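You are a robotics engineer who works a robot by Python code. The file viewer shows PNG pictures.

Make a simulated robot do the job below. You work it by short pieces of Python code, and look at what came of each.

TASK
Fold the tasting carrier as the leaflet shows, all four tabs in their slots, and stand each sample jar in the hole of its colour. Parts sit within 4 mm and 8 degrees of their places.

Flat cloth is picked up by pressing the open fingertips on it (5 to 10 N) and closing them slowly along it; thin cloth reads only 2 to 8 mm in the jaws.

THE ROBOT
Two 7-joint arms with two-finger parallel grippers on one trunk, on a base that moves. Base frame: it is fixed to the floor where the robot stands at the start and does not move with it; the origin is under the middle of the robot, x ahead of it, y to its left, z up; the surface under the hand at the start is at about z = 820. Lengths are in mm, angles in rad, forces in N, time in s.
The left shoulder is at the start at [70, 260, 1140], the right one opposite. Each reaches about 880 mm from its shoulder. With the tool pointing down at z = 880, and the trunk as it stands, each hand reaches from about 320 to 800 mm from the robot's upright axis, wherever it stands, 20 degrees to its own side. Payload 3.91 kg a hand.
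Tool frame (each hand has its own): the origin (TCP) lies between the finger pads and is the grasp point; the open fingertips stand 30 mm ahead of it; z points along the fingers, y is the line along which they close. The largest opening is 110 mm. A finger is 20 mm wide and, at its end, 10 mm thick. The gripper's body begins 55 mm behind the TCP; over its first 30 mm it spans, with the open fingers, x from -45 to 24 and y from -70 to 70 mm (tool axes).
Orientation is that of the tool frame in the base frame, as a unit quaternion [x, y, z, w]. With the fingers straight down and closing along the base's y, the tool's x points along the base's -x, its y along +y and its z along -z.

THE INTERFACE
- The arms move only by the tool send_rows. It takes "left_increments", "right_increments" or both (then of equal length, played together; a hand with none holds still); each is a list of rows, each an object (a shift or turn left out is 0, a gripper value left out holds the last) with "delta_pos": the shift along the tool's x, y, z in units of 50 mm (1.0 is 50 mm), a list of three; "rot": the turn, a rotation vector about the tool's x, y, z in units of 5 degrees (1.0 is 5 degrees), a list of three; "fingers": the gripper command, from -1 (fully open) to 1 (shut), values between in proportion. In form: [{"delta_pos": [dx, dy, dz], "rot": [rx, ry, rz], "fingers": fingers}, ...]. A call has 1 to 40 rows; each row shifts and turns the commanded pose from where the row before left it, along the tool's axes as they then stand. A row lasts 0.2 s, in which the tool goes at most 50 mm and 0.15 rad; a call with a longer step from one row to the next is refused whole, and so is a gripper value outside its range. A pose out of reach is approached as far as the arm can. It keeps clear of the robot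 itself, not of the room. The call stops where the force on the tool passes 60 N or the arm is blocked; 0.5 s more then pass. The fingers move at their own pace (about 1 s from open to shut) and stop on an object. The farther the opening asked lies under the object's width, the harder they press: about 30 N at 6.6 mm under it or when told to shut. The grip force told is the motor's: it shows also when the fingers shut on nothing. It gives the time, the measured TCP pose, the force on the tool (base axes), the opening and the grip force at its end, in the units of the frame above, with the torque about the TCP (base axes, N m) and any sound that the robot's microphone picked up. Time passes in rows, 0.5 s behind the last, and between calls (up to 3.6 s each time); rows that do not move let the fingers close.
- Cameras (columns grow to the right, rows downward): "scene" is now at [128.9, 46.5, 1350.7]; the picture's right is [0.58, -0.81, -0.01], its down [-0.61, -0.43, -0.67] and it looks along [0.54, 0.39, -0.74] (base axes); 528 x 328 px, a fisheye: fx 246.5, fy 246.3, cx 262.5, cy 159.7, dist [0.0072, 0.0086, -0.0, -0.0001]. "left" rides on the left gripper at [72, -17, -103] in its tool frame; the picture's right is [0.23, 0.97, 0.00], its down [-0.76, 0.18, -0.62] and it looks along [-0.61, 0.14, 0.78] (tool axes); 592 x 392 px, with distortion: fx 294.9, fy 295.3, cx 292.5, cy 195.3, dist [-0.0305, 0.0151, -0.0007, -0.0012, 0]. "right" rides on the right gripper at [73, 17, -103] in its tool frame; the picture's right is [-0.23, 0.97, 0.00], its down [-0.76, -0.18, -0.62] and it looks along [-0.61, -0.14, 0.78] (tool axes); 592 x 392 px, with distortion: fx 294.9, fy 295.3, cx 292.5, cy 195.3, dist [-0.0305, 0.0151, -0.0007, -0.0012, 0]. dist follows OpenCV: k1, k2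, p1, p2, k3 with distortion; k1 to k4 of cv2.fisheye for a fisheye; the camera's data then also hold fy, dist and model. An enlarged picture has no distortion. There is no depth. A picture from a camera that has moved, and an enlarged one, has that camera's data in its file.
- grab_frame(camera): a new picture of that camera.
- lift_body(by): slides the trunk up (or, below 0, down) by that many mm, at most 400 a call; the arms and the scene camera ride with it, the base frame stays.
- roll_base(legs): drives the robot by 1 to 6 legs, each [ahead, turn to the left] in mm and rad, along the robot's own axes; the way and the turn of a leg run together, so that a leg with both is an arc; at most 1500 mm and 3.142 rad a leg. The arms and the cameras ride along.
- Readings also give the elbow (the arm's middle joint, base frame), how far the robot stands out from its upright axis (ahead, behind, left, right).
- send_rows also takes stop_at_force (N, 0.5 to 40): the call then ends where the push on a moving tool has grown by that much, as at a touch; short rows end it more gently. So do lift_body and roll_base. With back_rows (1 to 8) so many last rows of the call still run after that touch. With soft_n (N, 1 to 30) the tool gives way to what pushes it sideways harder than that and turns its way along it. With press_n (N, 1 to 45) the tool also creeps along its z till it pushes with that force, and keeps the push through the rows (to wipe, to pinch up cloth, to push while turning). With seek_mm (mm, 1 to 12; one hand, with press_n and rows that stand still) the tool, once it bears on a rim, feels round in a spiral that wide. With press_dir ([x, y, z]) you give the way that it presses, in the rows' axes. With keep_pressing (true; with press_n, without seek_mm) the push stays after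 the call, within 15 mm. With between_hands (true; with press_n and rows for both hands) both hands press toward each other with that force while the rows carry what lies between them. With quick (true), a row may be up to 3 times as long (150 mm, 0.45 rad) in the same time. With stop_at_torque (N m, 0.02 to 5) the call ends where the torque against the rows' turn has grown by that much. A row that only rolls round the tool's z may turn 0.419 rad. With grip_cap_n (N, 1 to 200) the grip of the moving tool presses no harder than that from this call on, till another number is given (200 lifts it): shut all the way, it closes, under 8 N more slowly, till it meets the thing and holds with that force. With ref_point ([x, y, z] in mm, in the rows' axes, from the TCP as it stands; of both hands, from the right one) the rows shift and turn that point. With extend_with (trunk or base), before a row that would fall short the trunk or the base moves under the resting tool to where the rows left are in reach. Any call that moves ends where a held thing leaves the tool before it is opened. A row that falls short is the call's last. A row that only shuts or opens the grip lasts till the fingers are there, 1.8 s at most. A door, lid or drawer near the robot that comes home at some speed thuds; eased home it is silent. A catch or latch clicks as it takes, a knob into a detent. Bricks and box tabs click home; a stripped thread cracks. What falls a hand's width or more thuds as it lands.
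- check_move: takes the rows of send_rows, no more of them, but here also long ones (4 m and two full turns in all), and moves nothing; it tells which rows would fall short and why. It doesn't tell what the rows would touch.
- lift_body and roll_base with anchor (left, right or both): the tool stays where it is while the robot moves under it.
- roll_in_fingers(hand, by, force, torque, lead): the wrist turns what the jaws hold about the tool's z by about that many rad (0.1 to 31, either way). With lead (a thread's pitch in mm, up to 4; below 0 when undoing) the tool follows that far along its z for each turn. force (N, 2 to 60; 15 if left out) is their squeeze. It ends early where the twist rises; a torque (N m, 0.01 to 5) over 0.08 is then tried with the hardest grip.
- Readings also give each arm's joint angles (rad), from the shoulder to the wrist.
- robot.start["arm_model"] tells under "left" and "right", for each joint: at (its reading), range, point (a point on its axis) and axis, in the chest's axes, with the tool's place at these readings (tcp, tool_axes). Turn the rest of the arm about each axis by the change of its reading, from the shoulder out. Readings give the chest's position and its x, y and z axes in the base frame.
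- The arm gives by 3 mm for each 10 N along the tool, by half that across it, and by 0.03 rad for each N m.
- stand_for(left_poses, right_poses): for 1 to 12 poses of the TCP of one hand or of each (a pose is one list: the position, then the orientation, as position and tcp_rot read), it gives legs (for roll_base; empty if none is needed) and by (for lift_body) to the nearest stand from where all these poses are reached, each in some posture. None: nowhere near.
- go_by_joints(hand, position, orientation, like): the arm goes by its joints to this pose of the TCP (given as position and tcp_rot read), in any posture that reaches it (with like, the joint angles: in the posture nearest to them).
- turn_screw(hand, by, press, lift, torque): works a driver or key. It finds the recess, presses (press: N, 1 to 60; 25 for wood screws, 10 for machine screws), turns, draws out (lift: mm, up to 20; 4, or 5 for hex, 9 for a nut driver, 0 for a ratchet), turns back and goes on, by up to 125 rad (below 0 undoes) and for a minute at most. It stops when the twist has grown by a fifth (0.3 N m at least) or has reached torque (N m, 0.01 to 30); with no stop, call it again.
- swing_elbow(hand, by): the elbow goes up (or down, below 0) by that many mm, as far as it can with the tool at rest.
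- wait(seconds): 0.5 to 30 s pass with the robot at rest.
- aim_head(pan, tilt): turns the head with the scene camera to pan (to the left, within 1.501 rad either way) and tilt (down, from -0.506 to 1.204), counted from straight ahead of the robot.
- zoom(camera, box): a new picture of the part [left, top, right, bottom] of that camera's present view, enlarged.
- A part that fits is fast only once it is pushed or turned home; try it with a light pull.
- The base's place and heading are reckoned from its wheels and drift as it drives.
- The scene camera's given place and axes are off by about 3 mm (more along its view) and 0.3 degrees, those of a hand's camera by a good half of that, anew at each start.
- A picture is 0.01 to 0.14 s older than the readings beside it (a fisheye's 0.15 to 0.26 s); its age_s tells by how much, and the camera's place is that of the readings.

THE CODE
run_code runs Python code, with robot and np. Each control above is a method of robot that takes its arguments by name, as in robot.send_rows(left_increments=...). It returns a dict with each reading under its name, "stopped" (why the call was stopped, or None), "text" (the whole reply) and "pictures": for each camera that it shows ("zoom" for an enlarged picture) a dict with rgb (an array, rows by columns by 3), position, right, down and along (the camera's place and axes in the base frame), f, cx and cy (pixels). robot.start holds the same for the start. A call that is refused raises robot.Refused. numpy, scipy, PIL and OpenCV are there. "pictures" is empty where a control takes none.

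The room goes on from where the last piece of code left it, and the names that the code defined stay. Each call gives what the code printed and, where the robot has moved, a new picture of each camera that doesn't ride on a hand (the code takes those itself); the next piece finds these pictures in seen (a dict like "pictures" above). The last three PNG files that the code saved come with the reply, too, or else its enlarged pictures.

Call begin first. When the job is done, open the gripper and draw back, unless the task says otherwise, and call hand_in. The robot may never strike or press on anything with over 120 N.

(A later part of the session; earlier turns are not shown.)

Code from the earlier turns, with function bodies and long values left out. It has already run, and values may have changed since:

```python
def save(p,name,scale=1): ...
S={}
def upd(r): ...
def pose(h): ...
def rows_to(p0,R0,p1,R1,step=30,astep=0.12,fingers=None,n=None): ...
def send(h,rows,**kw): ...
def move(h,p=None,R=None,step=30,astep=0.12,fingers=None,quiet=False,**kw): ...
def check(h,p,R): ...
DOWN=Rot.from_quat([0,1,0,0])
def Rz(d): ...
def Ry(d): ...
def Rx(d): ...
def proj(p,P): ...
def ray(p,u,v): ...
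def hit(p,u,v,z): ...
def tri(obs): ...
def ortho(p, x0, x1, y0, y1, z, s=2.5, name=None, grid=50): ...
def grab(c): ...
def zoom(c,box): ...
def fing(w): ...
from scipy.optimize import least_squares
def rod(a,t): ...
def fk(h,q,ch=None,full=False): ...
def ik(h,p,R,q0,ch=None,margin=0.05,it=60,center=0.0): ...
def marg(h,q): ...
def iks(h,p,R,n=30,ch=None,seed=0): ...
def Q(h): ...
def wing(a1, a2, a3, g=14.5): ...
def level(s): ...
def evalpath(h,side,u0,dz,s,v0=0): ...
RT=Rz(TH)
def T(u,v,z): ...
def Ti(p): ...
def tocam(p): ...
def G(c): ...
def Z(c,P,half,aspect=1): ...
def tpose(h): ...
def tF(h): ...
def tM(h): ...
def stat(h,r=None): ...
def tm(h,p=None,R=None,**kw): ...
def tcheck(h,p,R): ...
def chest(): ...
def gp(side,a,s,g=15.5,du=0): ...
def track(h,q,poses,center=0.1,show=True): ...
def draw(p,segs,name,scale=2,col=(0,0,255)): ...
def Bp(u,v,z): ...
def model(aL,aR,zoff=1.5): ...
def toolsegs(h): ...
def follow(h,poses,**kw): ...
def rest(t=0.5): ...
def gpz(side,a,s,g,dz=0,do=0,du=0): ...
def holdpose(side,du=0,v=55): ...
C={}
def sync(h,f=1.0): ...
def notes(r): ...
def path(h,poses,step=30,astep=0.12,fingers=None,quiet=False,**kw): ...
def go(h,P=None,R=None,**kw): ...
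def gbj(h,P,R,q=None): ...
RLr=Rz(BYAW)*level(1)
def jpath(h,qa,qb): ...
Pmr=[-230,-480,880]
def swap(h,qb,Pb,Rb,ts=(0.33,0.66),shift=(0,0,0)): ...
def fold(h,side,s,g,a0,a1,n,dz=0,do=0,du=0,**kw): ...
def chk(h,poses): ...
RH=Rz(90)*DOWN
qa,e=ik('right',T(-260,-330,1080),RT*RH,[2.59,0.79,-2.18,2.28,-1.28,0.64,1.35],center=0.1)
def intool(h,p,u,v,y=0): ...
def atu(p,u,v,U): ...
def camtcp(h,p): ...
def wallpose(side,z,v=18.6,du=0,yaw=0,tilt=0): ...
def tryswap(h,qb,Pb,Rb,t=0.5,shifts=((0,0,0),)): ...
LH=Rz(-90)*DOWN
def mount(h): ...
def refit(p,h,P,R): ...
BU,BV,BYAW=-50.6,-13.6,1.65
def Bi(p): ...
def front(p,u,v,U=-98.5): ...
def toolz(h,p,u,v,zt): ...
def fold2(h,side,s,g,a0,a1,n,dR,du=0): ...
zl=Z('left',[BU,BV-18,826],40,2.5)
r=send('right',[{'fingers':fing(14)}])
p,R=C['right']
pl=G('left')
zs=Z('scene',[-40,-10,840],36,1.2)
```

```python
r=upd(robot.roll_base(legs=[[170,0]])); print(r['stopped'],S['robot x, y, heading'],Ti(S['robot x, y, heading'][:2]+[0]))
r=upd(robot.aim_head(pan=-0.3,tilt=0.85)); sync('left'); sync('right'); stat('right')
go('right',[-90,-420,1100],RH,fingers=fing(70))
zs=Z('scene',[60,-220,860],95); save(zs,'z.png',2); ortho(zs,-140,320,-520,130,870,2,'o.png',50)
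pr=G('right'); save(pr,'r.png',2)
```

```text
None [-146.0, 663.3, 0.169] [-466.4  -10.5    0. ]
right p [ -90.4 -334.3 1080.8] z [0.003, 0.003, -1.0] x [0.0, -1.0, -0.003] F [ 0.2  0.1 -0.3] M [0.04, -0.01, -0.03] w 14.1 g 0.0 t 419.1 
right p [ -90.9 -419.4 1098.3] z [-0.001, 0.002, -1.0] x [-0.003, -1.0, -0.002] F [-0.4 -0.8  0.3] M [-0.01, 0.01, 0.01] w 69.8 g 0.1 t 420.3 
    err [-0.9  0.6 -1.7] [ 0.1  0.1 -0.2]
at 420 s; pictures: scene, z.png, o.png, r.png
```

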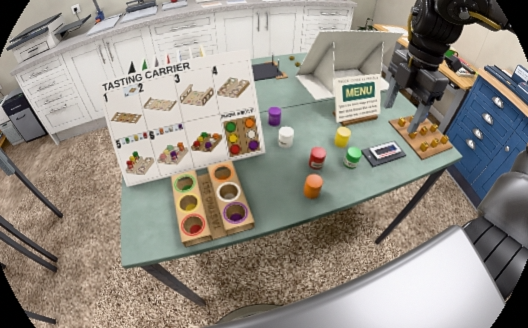

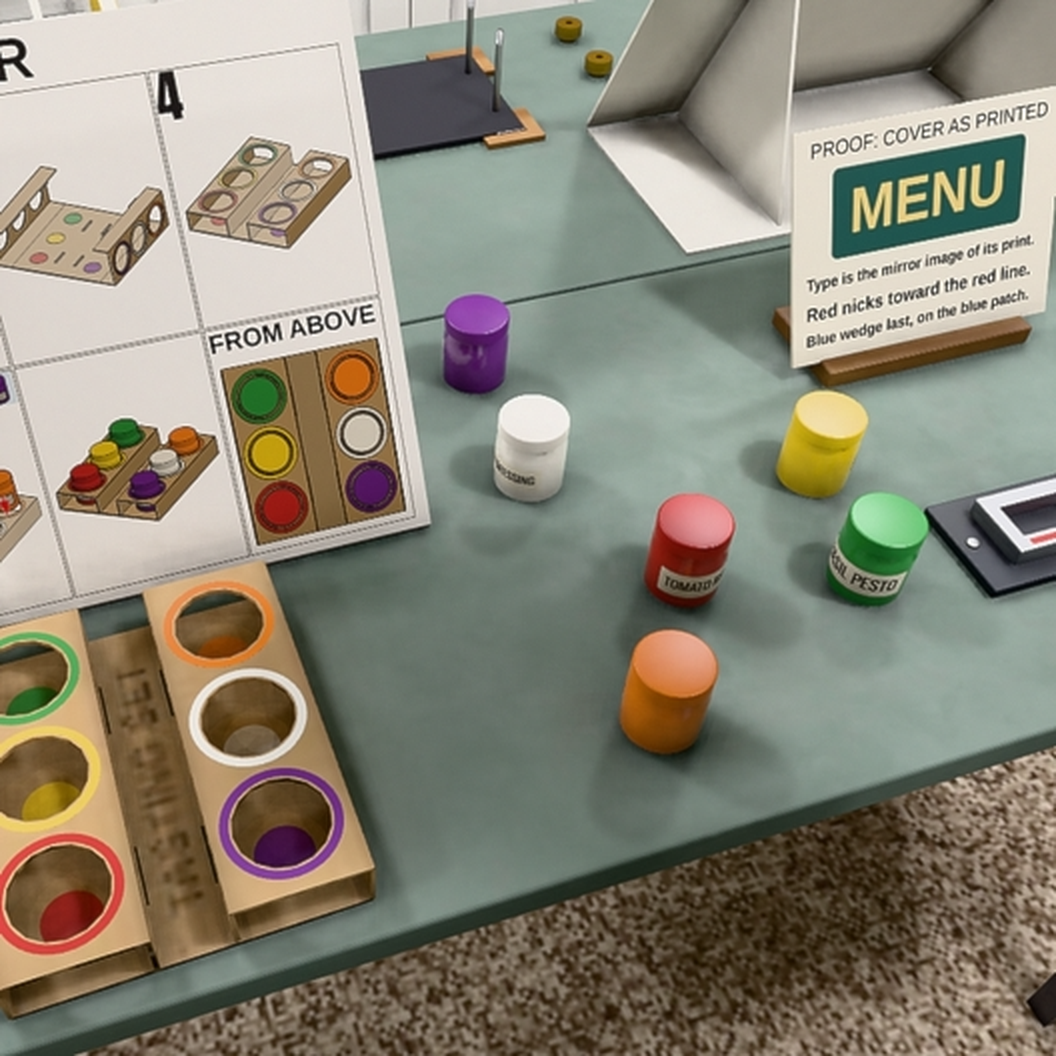

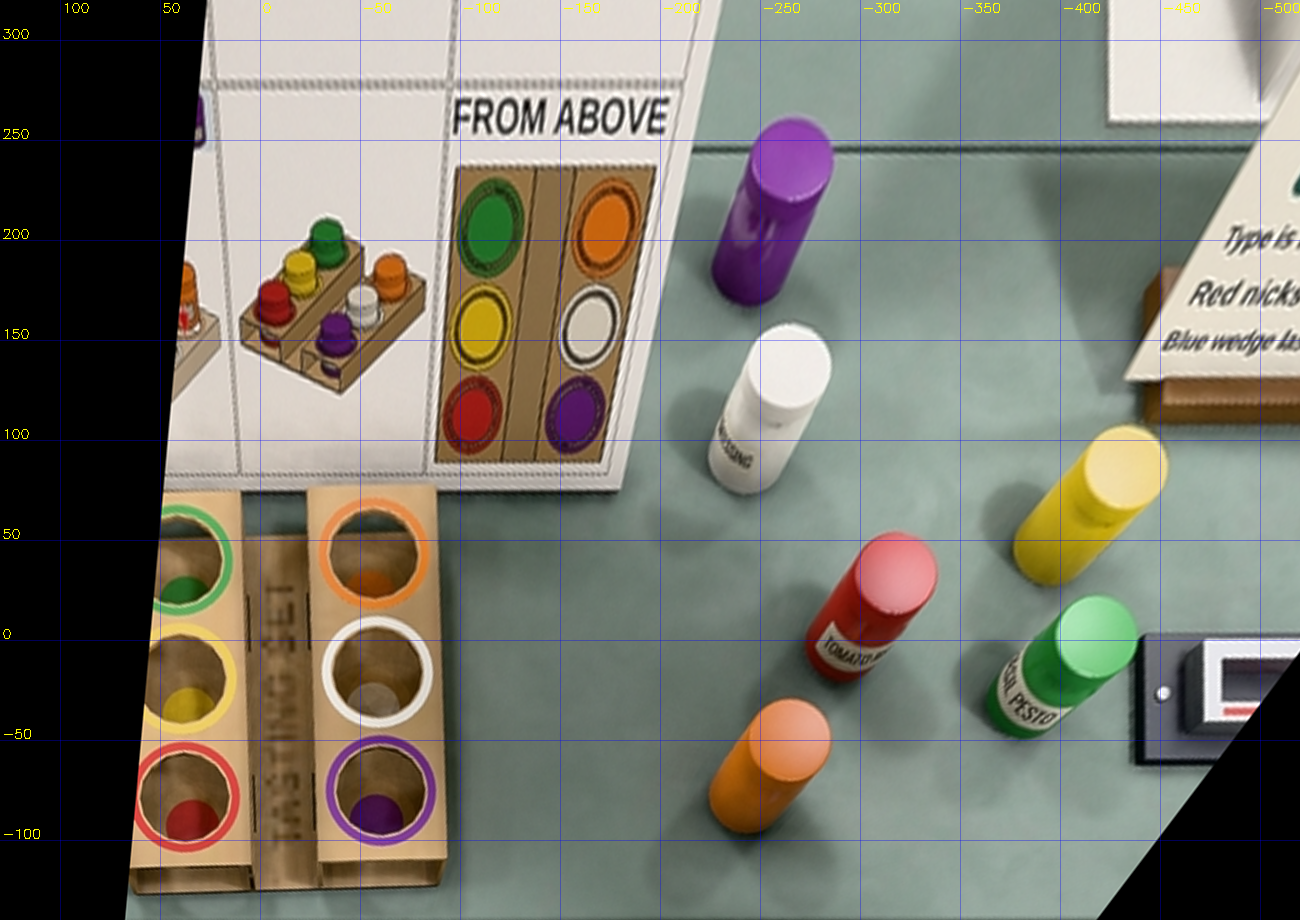

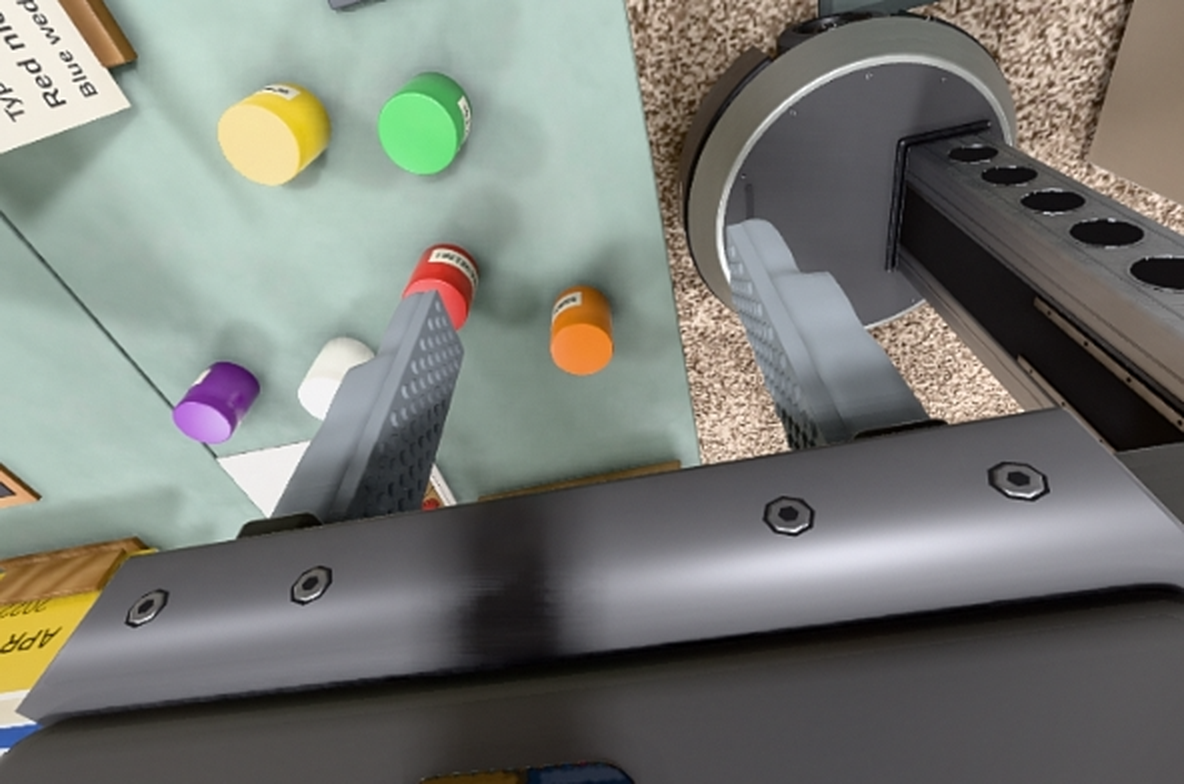

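```python
from scipy.ndimage import map_coordinates, gaussian_filter
def sample(p,img,P):
    uv=proj(p,P); uv=np.nan_to_num(uv,nan=-5)
    return np.stack([map_coordinates(img[...,c],[uv[...,1],uv[...,0]],order=1,mode='nearest') for c in range(3)],-1)
def fitcircle(p,c,z,r,search=8,free=False):
    img=gaussian_filter(p['rgb'].astype(float),(0.6,0.6,0)); th=np.linspace(0,2*np.pi,120,endpoint=False); D=np.c_[np.cos(th),np.sin(th)]
    def pts(c,rr): 
        xy=np.asarray(c)[...,None,:]+rr*D; return np.concatenate([xy,np.full(xy.shape[:-1]+(1,),z)],-1)
    g=np.arange(-search,search+.1,0.75); cc=np.array(c[:2],float)+np.stack(np.meshgrid(g,g,indexing='ij'),-1)
    sc=np.minimum(np.linalg.norm(sample(p,img,pts(cc,r+0.8))-sample(p,img,pts(cc,r-0.8)),axis=-1),45).mean(-1)
    c=cc[np.unravel_index(sc.argmax(),sc.shape)]
    for it in range(2):
        rs=r+np.arange(-1.5,1.51,0.1); prof=np.stack([sample(p,img,pts(c,x)) for x in rs],1)
        gr=np.linalg.norm(prof[:,4:]-prof[:,:-4],axis=-1); k=gr.argmax(1); rr=rs[2:-2][k]; ok=(gr.max(1)>2.5)&(k>0)&(k<gr.shape[1]-1)
        E=c+rr[:,None]*D
        f=least_squares(lambda x:np.linalg.norm(E[ok]-x[:2],axis=1)-(x[2] if free else r),np.r_[c,r],loss='cauchy',f_scale=0.2)
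        c=f.x[:2]; r=f.x[2] if free else r
    return c,r,int((np.abs(f.fun)<0.35).sum())
def circ(c,z,r):
    th=np.linspace(0,2*np.pi,25); P=np.c_[c[0]+r*np.cos(th),c[1]+r*np.sin(th),np.full(25,z)]; return [(P[i],P[i+1]) for i in range(0,24,2)]
def GC(h): return refit(G(h),h,*C[h])
def ZC(h,P,half,aspect=1.3): return refit(Z(h,P,half,aspect),h,*C[h])
JAR=dict(green=(2,-418),yellow=(86,-433),red=(33,-318),orange=(-49,-265),white=(137,-264),purple=(240,-266))
HOLE=dict(green=(53,42),yellow=(-9,40.5),red=(-71,39),orange=(56,-61),white=(-6.3,-62.5),purple=(-68.5,-64))
RJ=Rz(45)*DOWN
q=Q('right')
for k in JAR:
    for nm,xy in (('jar',JAR[k]),('hole',HOLE[k])):
        o=[]
        for z in (980,886):
            qq,e=ik('right',T(*xy,z),RT*RJ,q,center=0.2); o.append((np.round(qq,2).tolist(),round(e,1)))
        print(k,nm,o)
go('right',[-60,-250,1040],RJ)
go('right',[-10,-10,1000],RJ,fingers=-1); rest()
pr=GC('right'); segs=[]
for k in HOLE:
    c,r,n=fitcircle(pr,HOLE[k],853.3,29,free=True); print(k,c,round(r,2),n); segs+=circ(c,853.3,r)
draw(pr,segs,'r.png')
```

```text
green jar [([2.28, 0.86, -2.32, 1.92, -1.27, 0.36, 1.71], np.float64(0.0)), ([2.0, 0.91, -2.21, 1.91, -1.22, 0.15, 1.71], np.float64(0.0))]
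green hole [([2.06, -0.22, -2.03, 1.32, -1.12, 0.61, 2.34], np.float64(0.0)), ([1.84, -0.22, -2.02, 1.3, -1.14, 0.4, 2.32], np.float64(0.0))]
yellow jar [([2.16, 0.7, -2.35, 1.51, -1.24, 0.47, 1.49], np.float64(0.0)), ([1.92, 0.75, -2.22, 1.51, -1.19, 0.28, 1.49], np.float64(0.0))]
yellow hole [([2.09, -0.16, -1.93, 1.6, -1.1, 0.51, 2.56], np.float64(0.0)), ([1.86, -0.18, -1.96, 1.58, -1.13, 0.29, 2.54], np.float64(0.0))]
red jar [([2.19, 0.63, -2.22, 1.89, -1.18, 0.39, 1.95], np.float64(0.0)), ([1.94, 0.66, -2.16, 1.88, -1.15, 0.18, 1.94], np.float64(0.0))]
red hole [([2.11, -0.14, -1.84, 1.83, -1.08, 0.44, 2.78], np.float64(0.0)), ([1.88, -0.18, -1.91, 1.81, -1.11, 0.22, 2.76], np.float64(0.0))]
orange jar [([2.22, 0.62, -2.12, 2.24, -1.14, 0.33, 2.32], np.float64(0.0)), ([1.97, 0.61, -2.13, 2.23, -1.12, 0.07, 2.31], np.float64(0.0))]
orange hole [([2.08, 0.04, -2.05, 1.59, -1.1, 0.51, 2.32], np.float64(0.0)), ([1.87, 0.04, -2.05, 1.57, -1.11, 0.31, 2.31], np.float64(0.0))]
white jar [([2.07, 0.34, -2.26, 1.39, -1.16, 0.56, 1.78], np.float64(0.0)), ([1.86, 0.37, -2.17, 1.38, -1.14, 0.37, 1.78], np.float64(0.0))]
white hole [([2.11, 0.09, -1.98, 1.86, -1.08, 0.43, 2.53], np.float64(0.0)), ([1.9, 0.07, -2.01, 1.84, -1.09, 0.22, 2.52], np.float64(0.0))]
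purple jar [([1.87, 0.02, -2.52, 0.59, -1.21, 0.96, 1.38], np.float64(26.4)), ([1.6, -0.07, -2.52, 0.22, -1.31, 0.95, 1.18], np.float64(20.3))]
purple hole [([2.14, 0.11, -1.91, 2.09, -1.05, 0.37, 2.75], np.float64(0.0)), ([1.92, 0.07, -1.98, 2.07, -1.07, 0.14, 2.74], np.float64(0.0))]
right p [ -61.1 -249.5 1038.7] z [0.001, -0.002, -1.0] x [-0.71, -0.704, 0.001] F [ 0.3  0.6 -0.2] M [0.01, -0.01, 0.01] w 69.8 g 0.0 t 422.3 
    err [-1.1  0.5 -1.3] [-0.1 -0.  -0.3]
right p [  -9.5  -11.5 1001. ] z [-0.001, -0.004, -1.0] x [-0.71, -0.704, 0.004] F [-0.   0.5  0. ] M [0.04, -0.01, -0.01] w 109.8 g 0.0 t 424.8 
    err [ 0.5 -1.5  1. ] [-0.3  0.  -0.3]
green [48.9 42.5] 29.0 108
yellow [-8.9 35.2] 29.44 30
red [-75.5  38.5] 29.01 94
orange [ 52.7 -60.6] 29.1 102
white [ -9.5 -62.6] 29.19 102
purple [-60.1 -70.7] 28.29 16
at 425 s; pictures: scene, r.png
```

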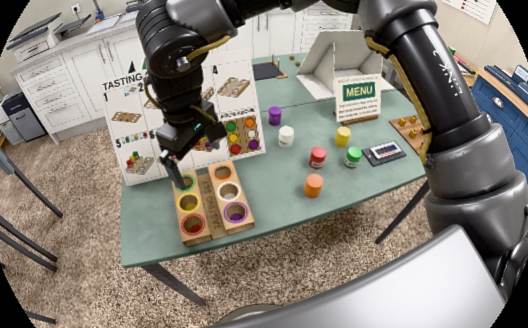

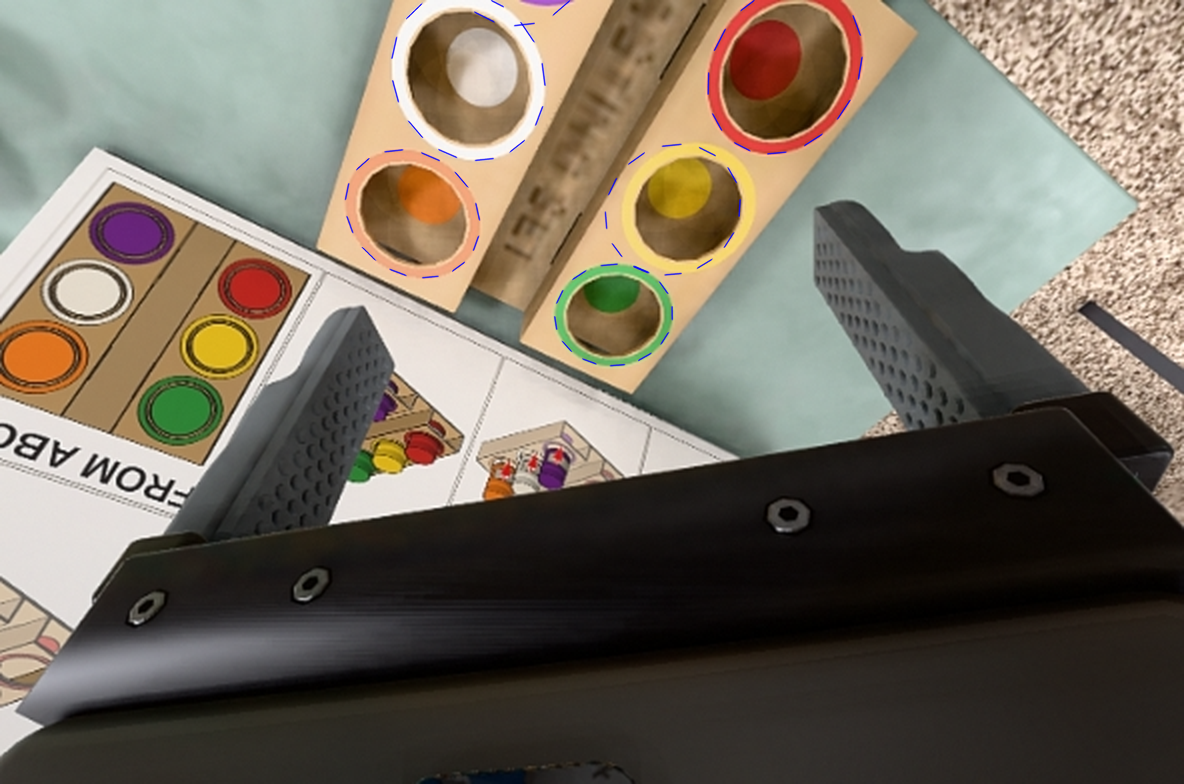

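```python
HOLE=dict(green=(48.9,42.5),yellow=(-13.3,40.5),red=(-75.5,38.5),orange=(52.7,-60.6),white=(-9.5,-62.6),purple=(-71.7,-64.6))
def hover(k,R=RJ,z=935):
    c=JAR[k]
    go('right',[c[0],c[1],985],R,fingers=fing(66),quiet=True)
    r=go('right',[c[0],c[1],z],R,step=15); rest()
    pz=ZC('right',[c[0],c[1],870],75); cc,r,n=fitcircle(pz,c,870,21.2,search=9,free=True); print(k,cc,round(r,2),n)
    draw(pz,circ(cc,870,r),'r.png',1.5); return cc
cj=hover('green')
```

```text
right p [   1.  -417.4  932.8] z [0.003, -0.001, -1.0] x [-0.709, -0.706, -0.001] F [ 0.5 -0.3 -0.7] M [-0.05, 0.02, 0.01] w 65.7 g 0.1 t 429.8 
    err [-1.   0.6 -2.2] [-0.1 -0.1 -0.1]
green [  -0.2 -424.9] 21.01 80
at 430 s; pictures: scene, r.png
```

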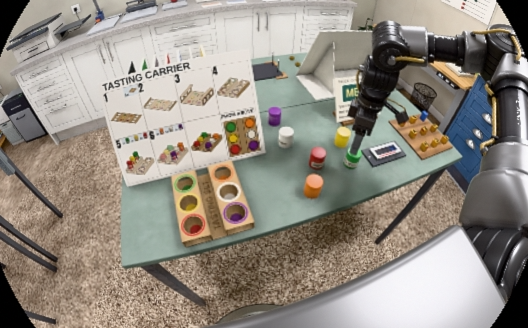

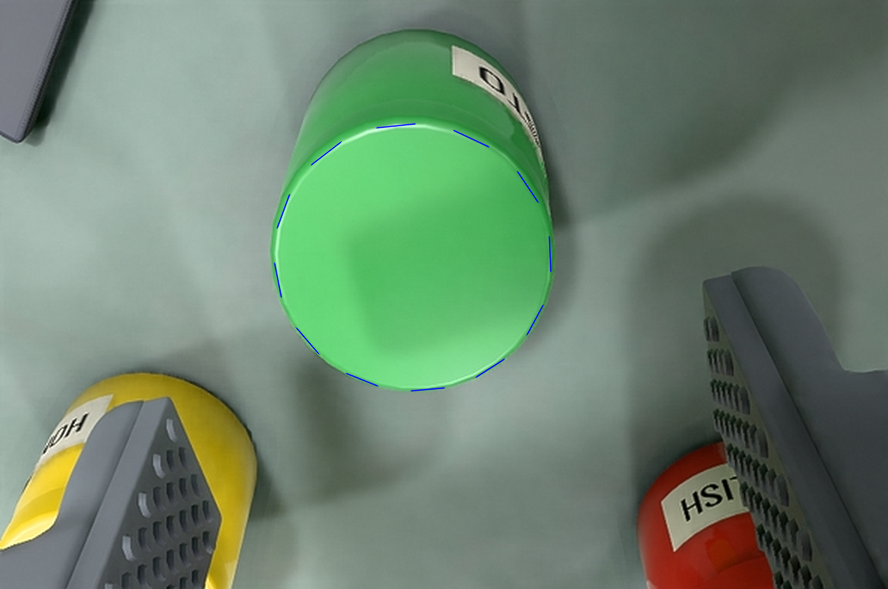

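```python
def pick(k,cj,R=RJ,z=887):
    go('right',[cj[0],cj[1],915],R,step=10,quiet=True)
    r=go('right',[cj[0],cj[1],z],R,step=5,stop_at_force=3); assert not r['stopped']
    send('right',[{'fingers':1}],grip_cap_n=15); rest(); stat('right'); assert 39<S['right_grip_width']<45
    go('right',[cj[0],cj[1],905],R,step=4,quiet=True)
    go('right',[cj[0],cj[1],965],R,step=15); rest()
    return lidoff(R,870-z)
def lidoff(R,dz):
    P=C['right'][0]; pz=ZC('right',P+[0,0,dz],80); cc,r,n=fitcircle(pz,P[:2],P[2]+dz,21.2,search=5,free=True)
    off=cc-P[:2]; print('lid offset',off,round(r,2),n,'F',tF('right')); draw(pz,circ(cc,P[2]+dz,r),'lid.png',1.2); return off
def lookhole(k,R=RJ,z=950):
    h=np.array(HOLE[k]); x=R.as_matrix()[:2,0]; x=x/np.linalg.norm(x); P=h-22*x
    go('right',[P[0],P[1],max(z,965)],R,step=25,quiet=True); go('right',[P[0],P[1],z],R,step=10); rest()
    pz=ZC('right',[h[0],h[1],853],75)
    c1,r1,n1=fitcircle(pz,h,853.3,29,search=3,free=False); c2,r2,n2=fitcircle(pz,c1 if n1>50 else h,853.3,23.2,search=2,free=False)
    print('ring',c1,n1,'hole',c2,n2); draw(pz,circ(c1,853.3,29)+circ(c2,853.3,23.2),'hole.png',1.5); return c1,c2
off=pick('green',cj)
c1,c2=lookhole('green',z=960)
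```

```text
right p [  -0.7 -423.8  885.8] z [0.003, -0.001, -1.0] x [-0.709, -0.706, -0.001] F [-0.7 -0.2  1.3] M [0.03, 0.02, 0.0] w 65.7 g 0.1 t 432.9 
    err [-0.5  1.1 -1.2] [-0.1 -0.1 -0.1]
right p [  -1.  -424.2  885.4] z [0.002, 0.001, -1.0] x [-0.709, -0.706, -0.002] F [0.3 0.3 0.4] M [-0.0, -0.01, -0.03] w 42.4 g 14.6 t 434.9 
right p [   0.8 -425.7  962.9] z [0.0, 0.0, -1.0] x [-0.709, -0.705, -0.0] F [-0.1 -0.4 -1. ] M [0.04, 0.0, 0.03] w 42.4 g 14.0 t 437.6 
    err [ 0.9 -0.8 -2.1] [ 0.   0.  -0.2]
lid offset [0.9 0.1] 21.36 82 F [-0.1  0.3 -0.6]
right p [ 65.6  58.8 957.1] z [0.001, -0.002, -1.0] x [-0.709, -0.705, 0.001] F [-0.4 -0.1 -1.5] M [0.02, -0.0, 0.04] w 42.4 g 14.2 t 443.2 
    err [ 1.1  0.8 -2.9] [-0.1 -0.  -0.2]
ring [49.1 40.7] 58 hole [49.  40.8] 63
at 444 s; pictures: scene, lid.png, hole.png
```

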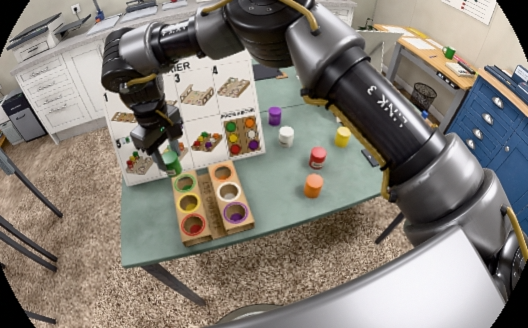

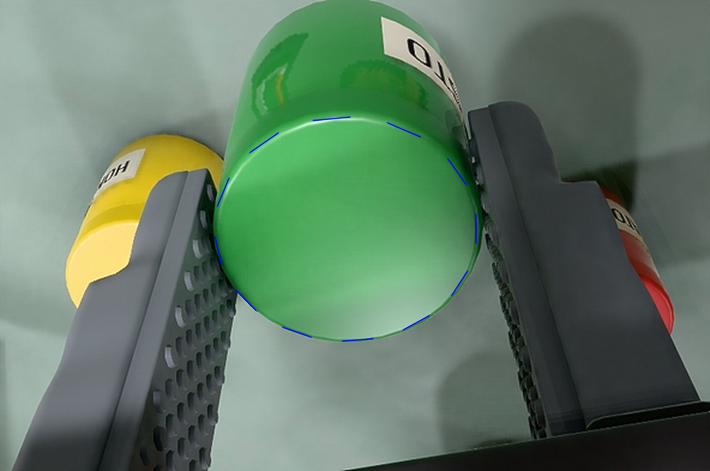

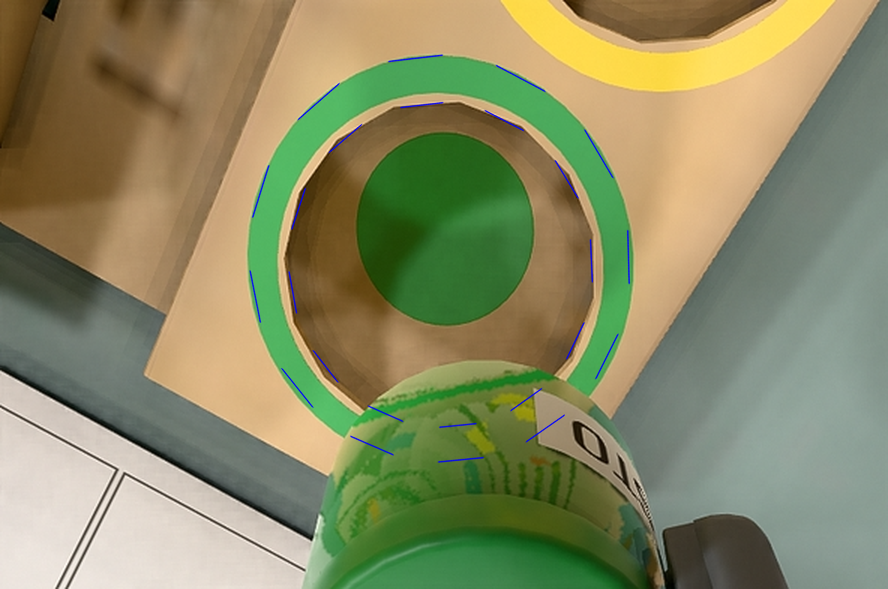

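```python
def lower(xy,R=RJ,z0=926):
    go('right',[xy[0],xy[1],945],R,step=10,quiet=True)
    go('right',[xy[0],xy[1],z0],R,step=5,quiet=True); rest()
    keep=C['right']
    r=go('right',[xy[0],xy[1],884],R,step=1.5,stop_at_force=2.0)
    rest(); stat('right')
    pz=Z('right',[xy[0],xy[1],853],75,1.3); draw(pz,[],'hole.png',1.5)
    zs=Z('scene',[xy[0],xy[1],853],28); draw(zs,[],'z.png',1.5)
    return r
r=lower((49.0,41.3))
```

```text
right p [ 50.5  43.5 887.4] z [0.0, 0.0, -1.0] x [-0.709, -0.706, -0.0] F [ 0.1 -0.  -1.1] M [-0.0, -0.02, -0.01] w 42.4 g 14.4 t 452.2 STOP stopped in row 27 (right hand): the force on the tool changed by as much as was asked; the
    err [0. 0. 0.] [0. 0. 0.]
right p [ 50.4  43.6 887.4] z [0.0, 0.0, -1.0] x [-0.709, -0.706, -0.0] F [ 0.6  0.2 -1.5] M [-0.0, -0.02, -0.02] w 42.4 g 14.5 t 452.7
at 453 s; pictures: scene, hole.png, z.png
```

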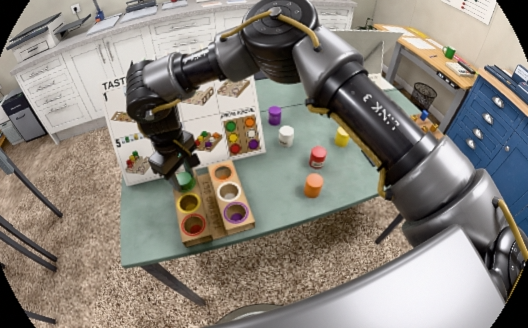

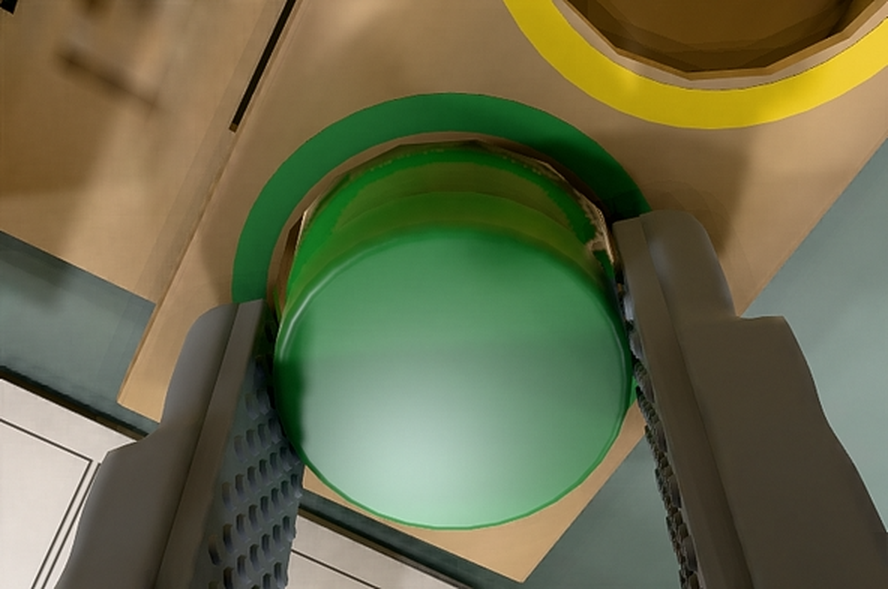

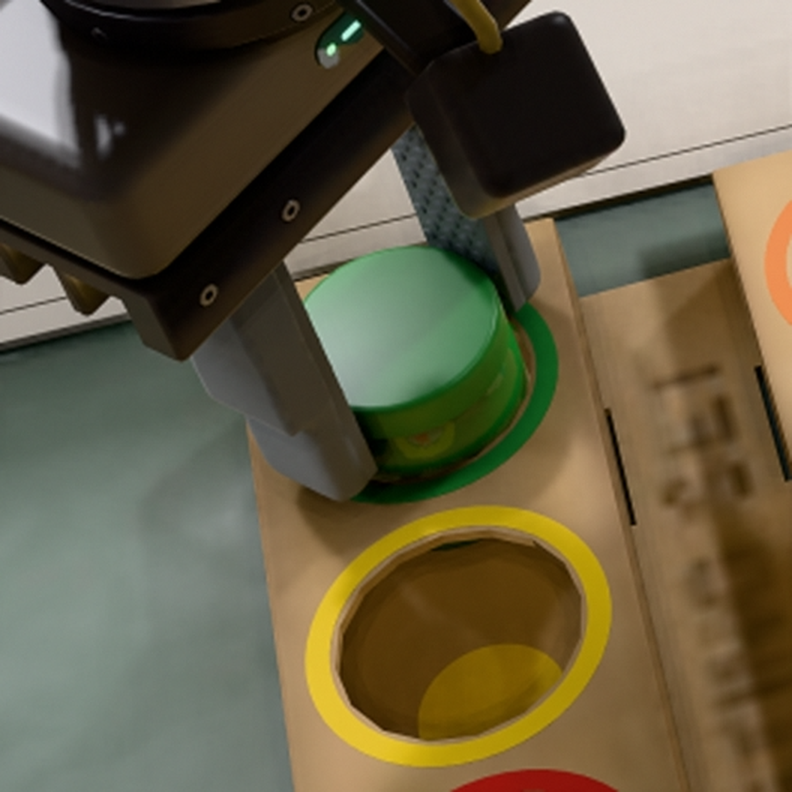

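```python
def release(xy,R=RJ):
    z=np.mean([tpose('right')[0][2],camtcp('right',G('right'))[2]]); C['right']=(np.array([xy[0],xy[1],z]),R)
    r=send('right',[{'fingers':fing(53)}]); notes(r)
    go('right',[xy[0],xy[1],920],R,step=6,quiet=True)
    go('right',[xy[0],xy[1],985],R,step=20)
release((49.5,42))
pz=Z('right',[0,0,853],110,1.3); draw(pz,[],'after.png',1.5)
JAR['yellow']=(84,-439)
cj=hover('yellow')
```

```text
right p [ 49.7  42.6 984.1] z [0.0, 0.0, -1.0] x [-0.709, -0.706, -0.0] F [ 0.3  1.  -0.4] M [-0.01, -0.01, -0.01] w 53.2 g 0.1 t 456.2 
    err [ 0.2  0.6 -0.9] [ 0.   0.  -0.1]
right p [  82.1 -437.9  934.6] z [-0.001, -0.004, -1.0] x [-0.709, -0.706, 0.004] F [0.2 0.1 0.7] M [0.01, 0.03, 0.01] w 66.2 g 0.1 t 461.3 
    err [-1.9  1.1 -0.4] [-0.3  0.  -0.1]
yellow [  85.8 -440.2] 21.29 106
at 462 s; pictures: scene, after.png, r.png
```

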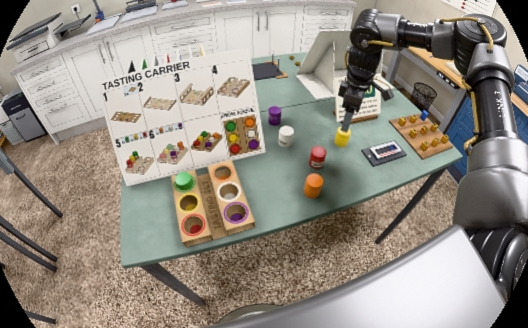

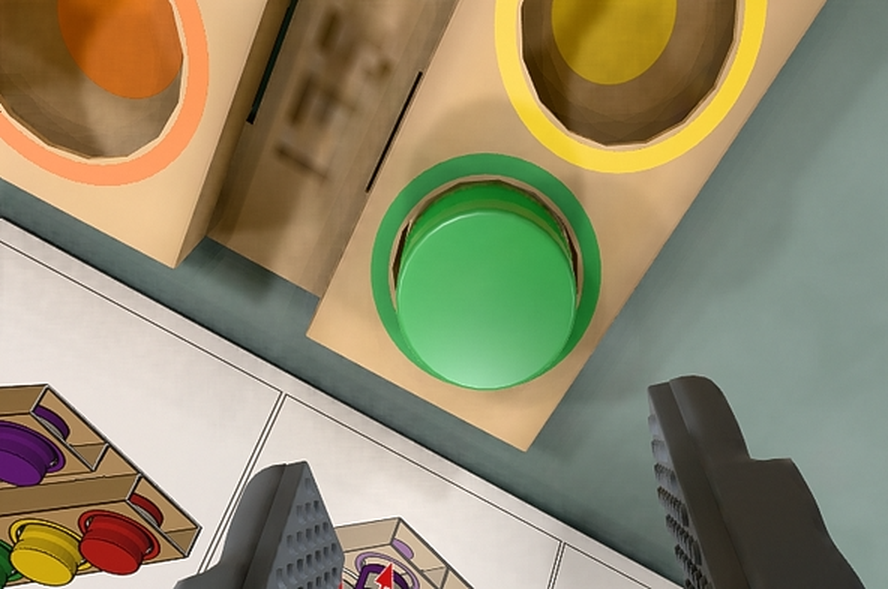

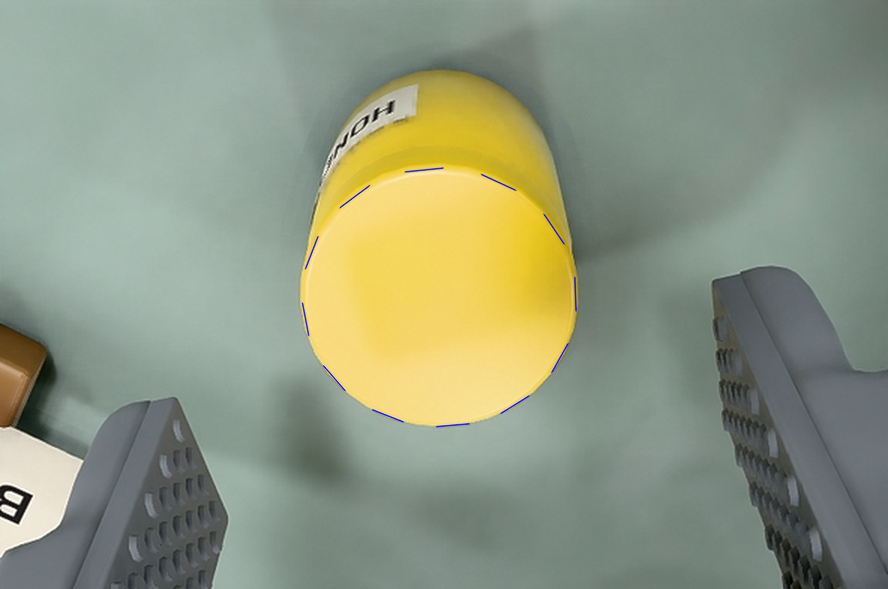

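```python
def lookhole(k,R=RJ,z=960):
    h=np.array(HOLE[k]); x=R.as_matrix()[:2,0]; x=x/np.linalg.norm(x); P=h-22*x
    go('right',[P[0],P[1],max(z,965)],R,step=25,quiet=True); go('right',[P[0],P[1],z],R,step=10); rest()
    pz=ZC('right',[h[0],h[1],853],75); cam=pz['position'][:2]
    c2,r2,n2=fitcircle(pz,h,853.3,23.2,search=3,free=True); c1,r1,n1=fitcircle(pz,c2,853.3,29,search=0.75,free=True)
    c=cam+(c1-cam)*28.95/r1
    print('ring',c1,round(r1,2),n1,'hole',c2,round(r2,2),n2,'->',c); draw(pz,circ(c1,853.3,r1)+circ(c2,853.3,r2),'hole.png',1.5); return c
off=pick('yellow',cj,z=886.5)
c=lookhole('yellow')
```

```text
right p [  83.2 -439.7  885. ] z [-0.001, -0.003, -1.0] x [-0.709, -0.706, 0.003] F [-0.   0.3 -0.1] M [0.02, 0.01, -0.01] w 66.2 g 0.0 t 464.5 
    err [-2.6  0.5 -1.5] [-0.1  0.1 -0.1]
right p [  83.8 -439.6  884.6] z [0.001, -0.004, -1.0] x [-0.71, -0.704, 0.002] F [ 0.8 -0.   0.8] M [0.01, -0.02, -0.01] w 42.0 g 13.7 t 466.6 
right p [  83.6 -441.   964.3] z [0.001, -0.004, -1.0] x [-0.71, -0.704, 0.002] F [ 0.2  0.5 -0.8] M [0.0, 0.01, 0.03] w 42.0 g 14.0 t 469.3 
    err [-2.2 -0.8 -0.7] [-0.2 -0.1 -0.3]
lid offset [0.9 0.7] 21.54 86 F [ 0.5 -0.1 -1.1]
right p [  4.1  56.7 958.7] z [-0.001, 0.004, -1.0] x [-0.709, -0.706, -0.002] F [-0.  -0.1 -0.1] M [0.03, 0.03, 0.01] w 42.0 g 13.8 t 475.1 
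    err [ 1.8  0.6 -1.3] [ 0.2  0.1 -0.1]
ring [-12.9  38.3] 29.32 94 hole [-13.   38.2] 23.44 92 -> [-13.5  38.1]
at 476 s; pictures: scene, lid.png, hole.png
```

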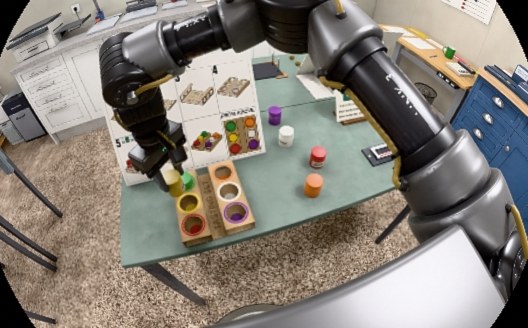

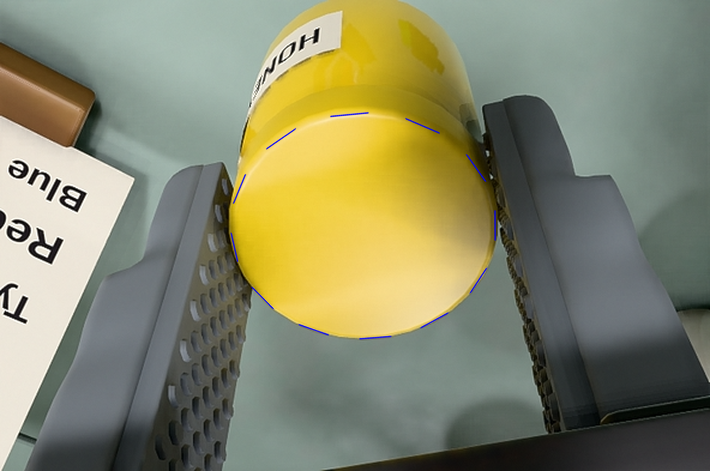

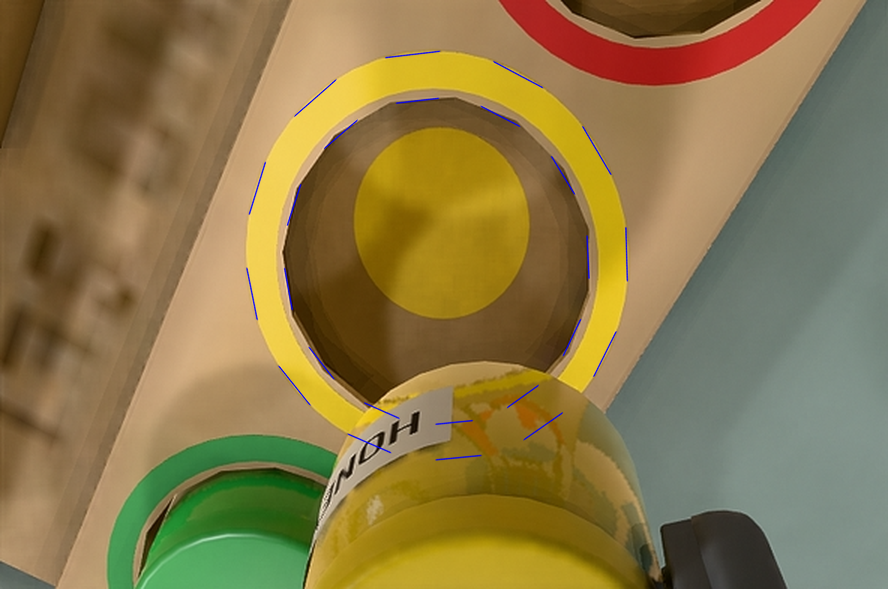

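```python
def place(xy,R=RJ,zexp=888):
    r=lower(xy,R)
    z=tpose('right')[0][2]
    if r['stopped'] and z<zexp+3.5: release(xy,R); return True
    print('NOT released',z); return False
ok=place(c+[0.3,0.6])
if ok:
    pz=Z('right',[-13,38,853],110,1.3); draw(pz,[],'after.png',1.5)
    JAR['red']=(32,-323); cj=hover('red')
```

```text
right p [-12.   38.4 888.1] z [0.001, 0.004, -1.0] x [-0.709, -0.706, -0.004] F [ 0.8  0.6 -1.6] M [-0.02, 0.02, -0.01] w 42.0 g 13.8 t 484.3 STOP stopped in row 27 (right hand): the force on the tool changed by as much as was asked; the
    err [0. 0. 0.] [0. 0. 0.]
right p [-12.   38.4 888.1] z [0.001, 0.004, -1.0] x [-0.709, -0.706, -0.004] F [ 0.3 -0.1 -1.1] M [-0.02, -0.04, -0.01] w 42.0 g 13.4 t 484.8 
right p [-13.6  38.  985.3] z [0.001, 0.004, -1.0] x [-0.709, -0.706, -0.004] F [-0.   0.9  0.3] M [0.01, -0.01, -0.02] w 53.3 g 0.1 t 488.4 
    err [-0.4 -0.6  0.3] [ 0.3 -0.  -0.1]
right p [  32.2 -322.6  935.5] z [0.001, 0.004, -1.0] x [-0.709, -0.706, -0.004] F [ 0.7 -0.5  0.7] M [0.01, 0.01, 0.02] w 66.3 g 0.0 t 492.7 
    err [0.2 0.4 0.5] [ 0.3 -0.  -0.1]
red [  30.8 -324.3] 21.44 91
at 493 s; pictures: scene, z.png, after.png, r.png
```

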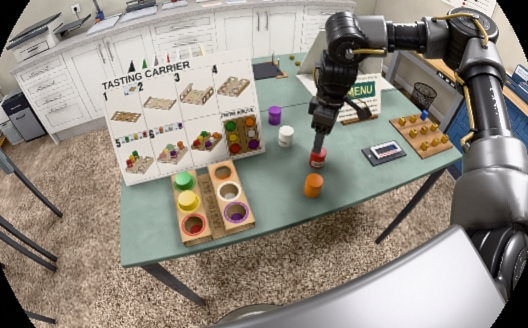

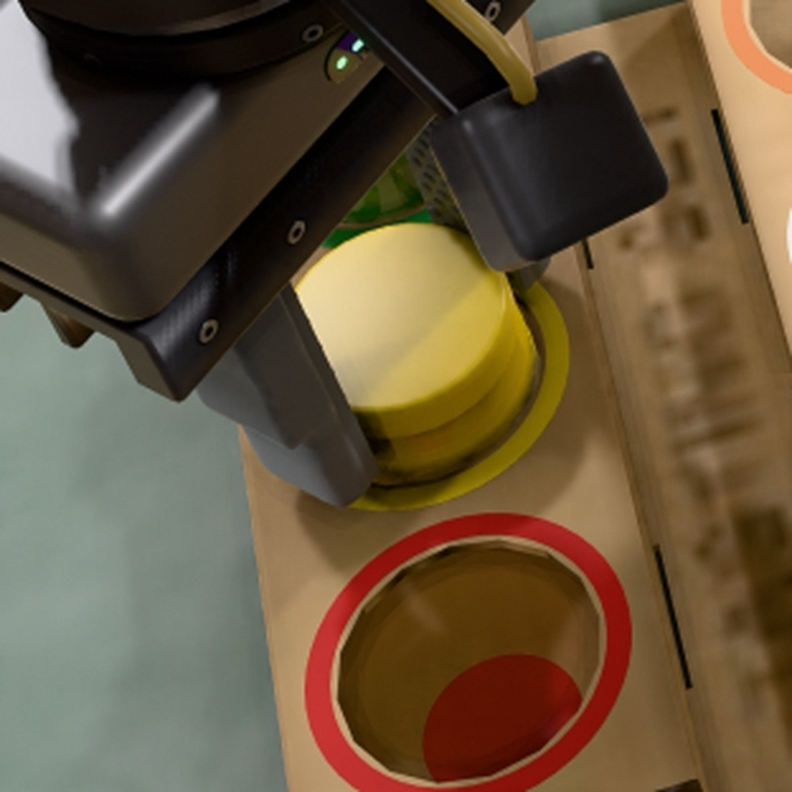

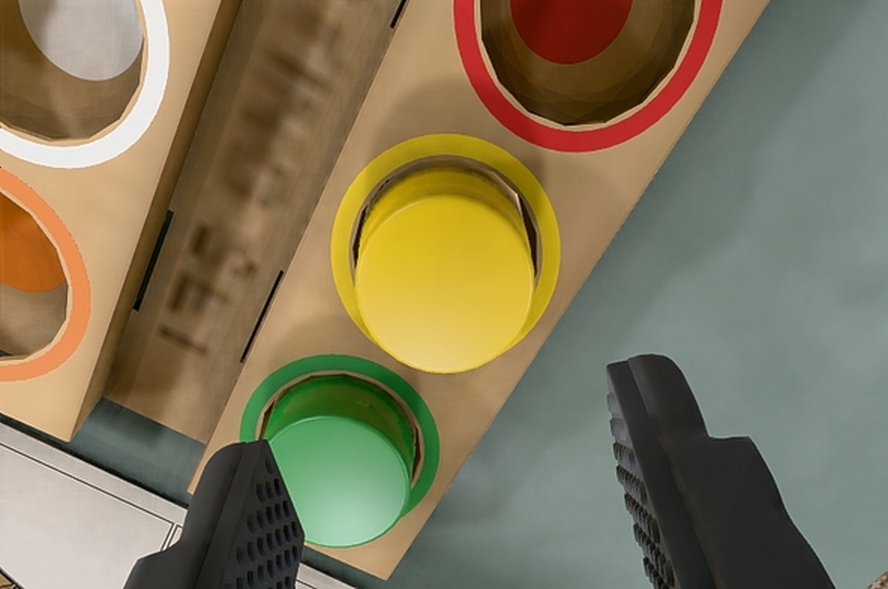

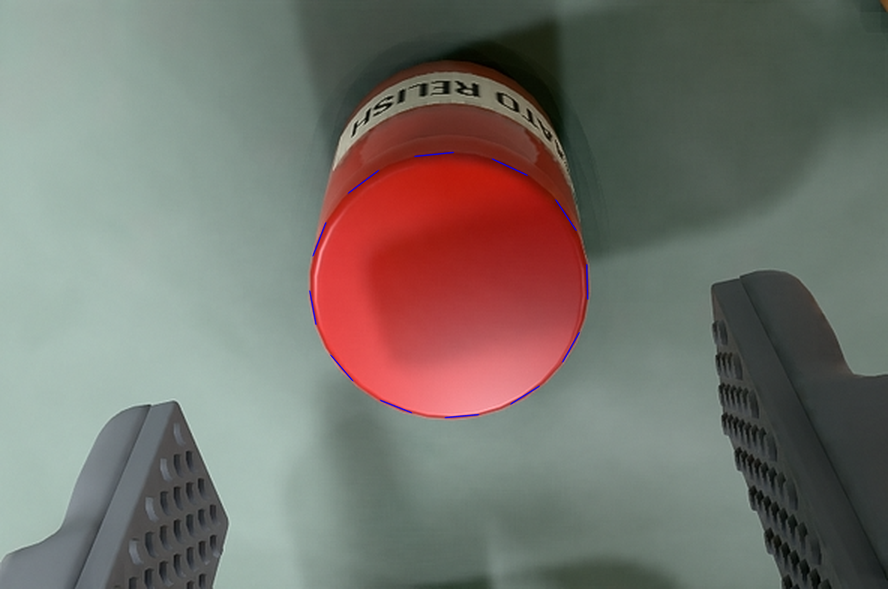

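```python
off=pick('red',cj,z=886)
HOLE['red']=(-75.5,37)
c=lookhole('red')
import shutil; shutil.copy('hole.png','hole0.png')
assert np.linalg.norm(c-HOLE['red'])<3.5 and np.linalg.norm(off-[0.7,0.4])<1.5
ok=place(c+[0.1,0.4])
if ok:
    pz=Z('right',[-60,30,853],110,1.3); draw(pz,[],'after.png',1.5)
    JAR['orange']=(-51,-269); cj=hover('orange')
```

```text
right p [  30.2 -322.7  886.1] z [0.001, 0.004, -1.0] x [-0.709, -0.706, -0.004] F [ 0.5 -0.2 -0.1] M [0.0, 0.0, -0.02] w 66.3 g 0.0 t 495.8 
    err [-0.6  1.6  0.1] [ 0.3 -0.  -0.1]
right p [  29.9 -323.1  886.6] z [0.001, 0.003, -1.0] x [-0.71, -0.704, -0.003] F [ 0.3 -0.4  0.6] M [-0.0, -0.02, 0.0] w 42.0 g 14.1 t 497.9 
right p [  28.1 -324.5  964.2] z [0.001, 0.003, -1.0] x [-0.71, -0.704, -0.003] F [-0.1  0.3 -0.7] M [0.01, 0.01, -0.01] w 42.0 g 13.5 t 500.5 
    err [-2.7 -0.2 -0.8] [ 0.1 -0.1 -0.3]
lid offset [1.3 0.8] 21.05 82 F [-0.  -0.2 -1.9]
right p [-60.3  54.1 959.3] z [0.001, 0.003, -1.0] x [-0.71, -0.704, -0.003] F [ 0.5 -0.3 -0.6] M [-0.02, 0.01, -0.01] w 42.0 g 13.4 t 505.4 
    err [-0.4  1.5 -0.7] [ 0.1 -0.1 -0.3]
ring [-73.7  35.5] 29.29 95 hole [-74.5  35.3] 23.95 66 -> [-74.3  35.2]
right p [-74.1  36.8 889.2] z [0.002, 0.001, -1.0] x [-0.709, -0.706, -0.002] F [-0.1  0.   0.4] M [-0.04, -0.04, -0.03] w 42.0 g 13.4 t 514.3 STOP stopped in row 27 (right hand): the force on the tool changed by as much as was asked; the
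    err [0. 0. 0.] [0. 0. 0.]
right p [-74.1  36.8 889.2] z [0.002, 0.001, -1.0] x [-0.709, -0.706, -0.002] F [ 0.2 -0.3  1.1] M [-0.0, -0.01, -0.02] w 42.0 g 14.1 t 514.8 
right p [-75.6  37.1 986. ] z [0.002, 0.001, -1.0] x [-0.709, -0.706, -0.002] F [ 0.2 -0.4  1.1] M [0.02, 0.01, 0.03] w 53.2 g 0.0 t 518.4 
    err [-1.4  1.5  1. ] [ 0.  -0.1 -0.1]
right p [ -53.5 -268.6  933.9] z [-0.001, 0.002, -1.0] x [-0.709, -0.706, -0.001] F [-0.2  0.  -0.2] M [0.0, 0.01, 0.02] w 66.2 g 0.1 t 522.2 
    err [-2.5  0.4 -1.1] [ 0.1  0.  -0.1]
orange [ -50.7 -270. ] 21.33 83
at 523 s; pictures: scene, z.png, after.png, r.png
```

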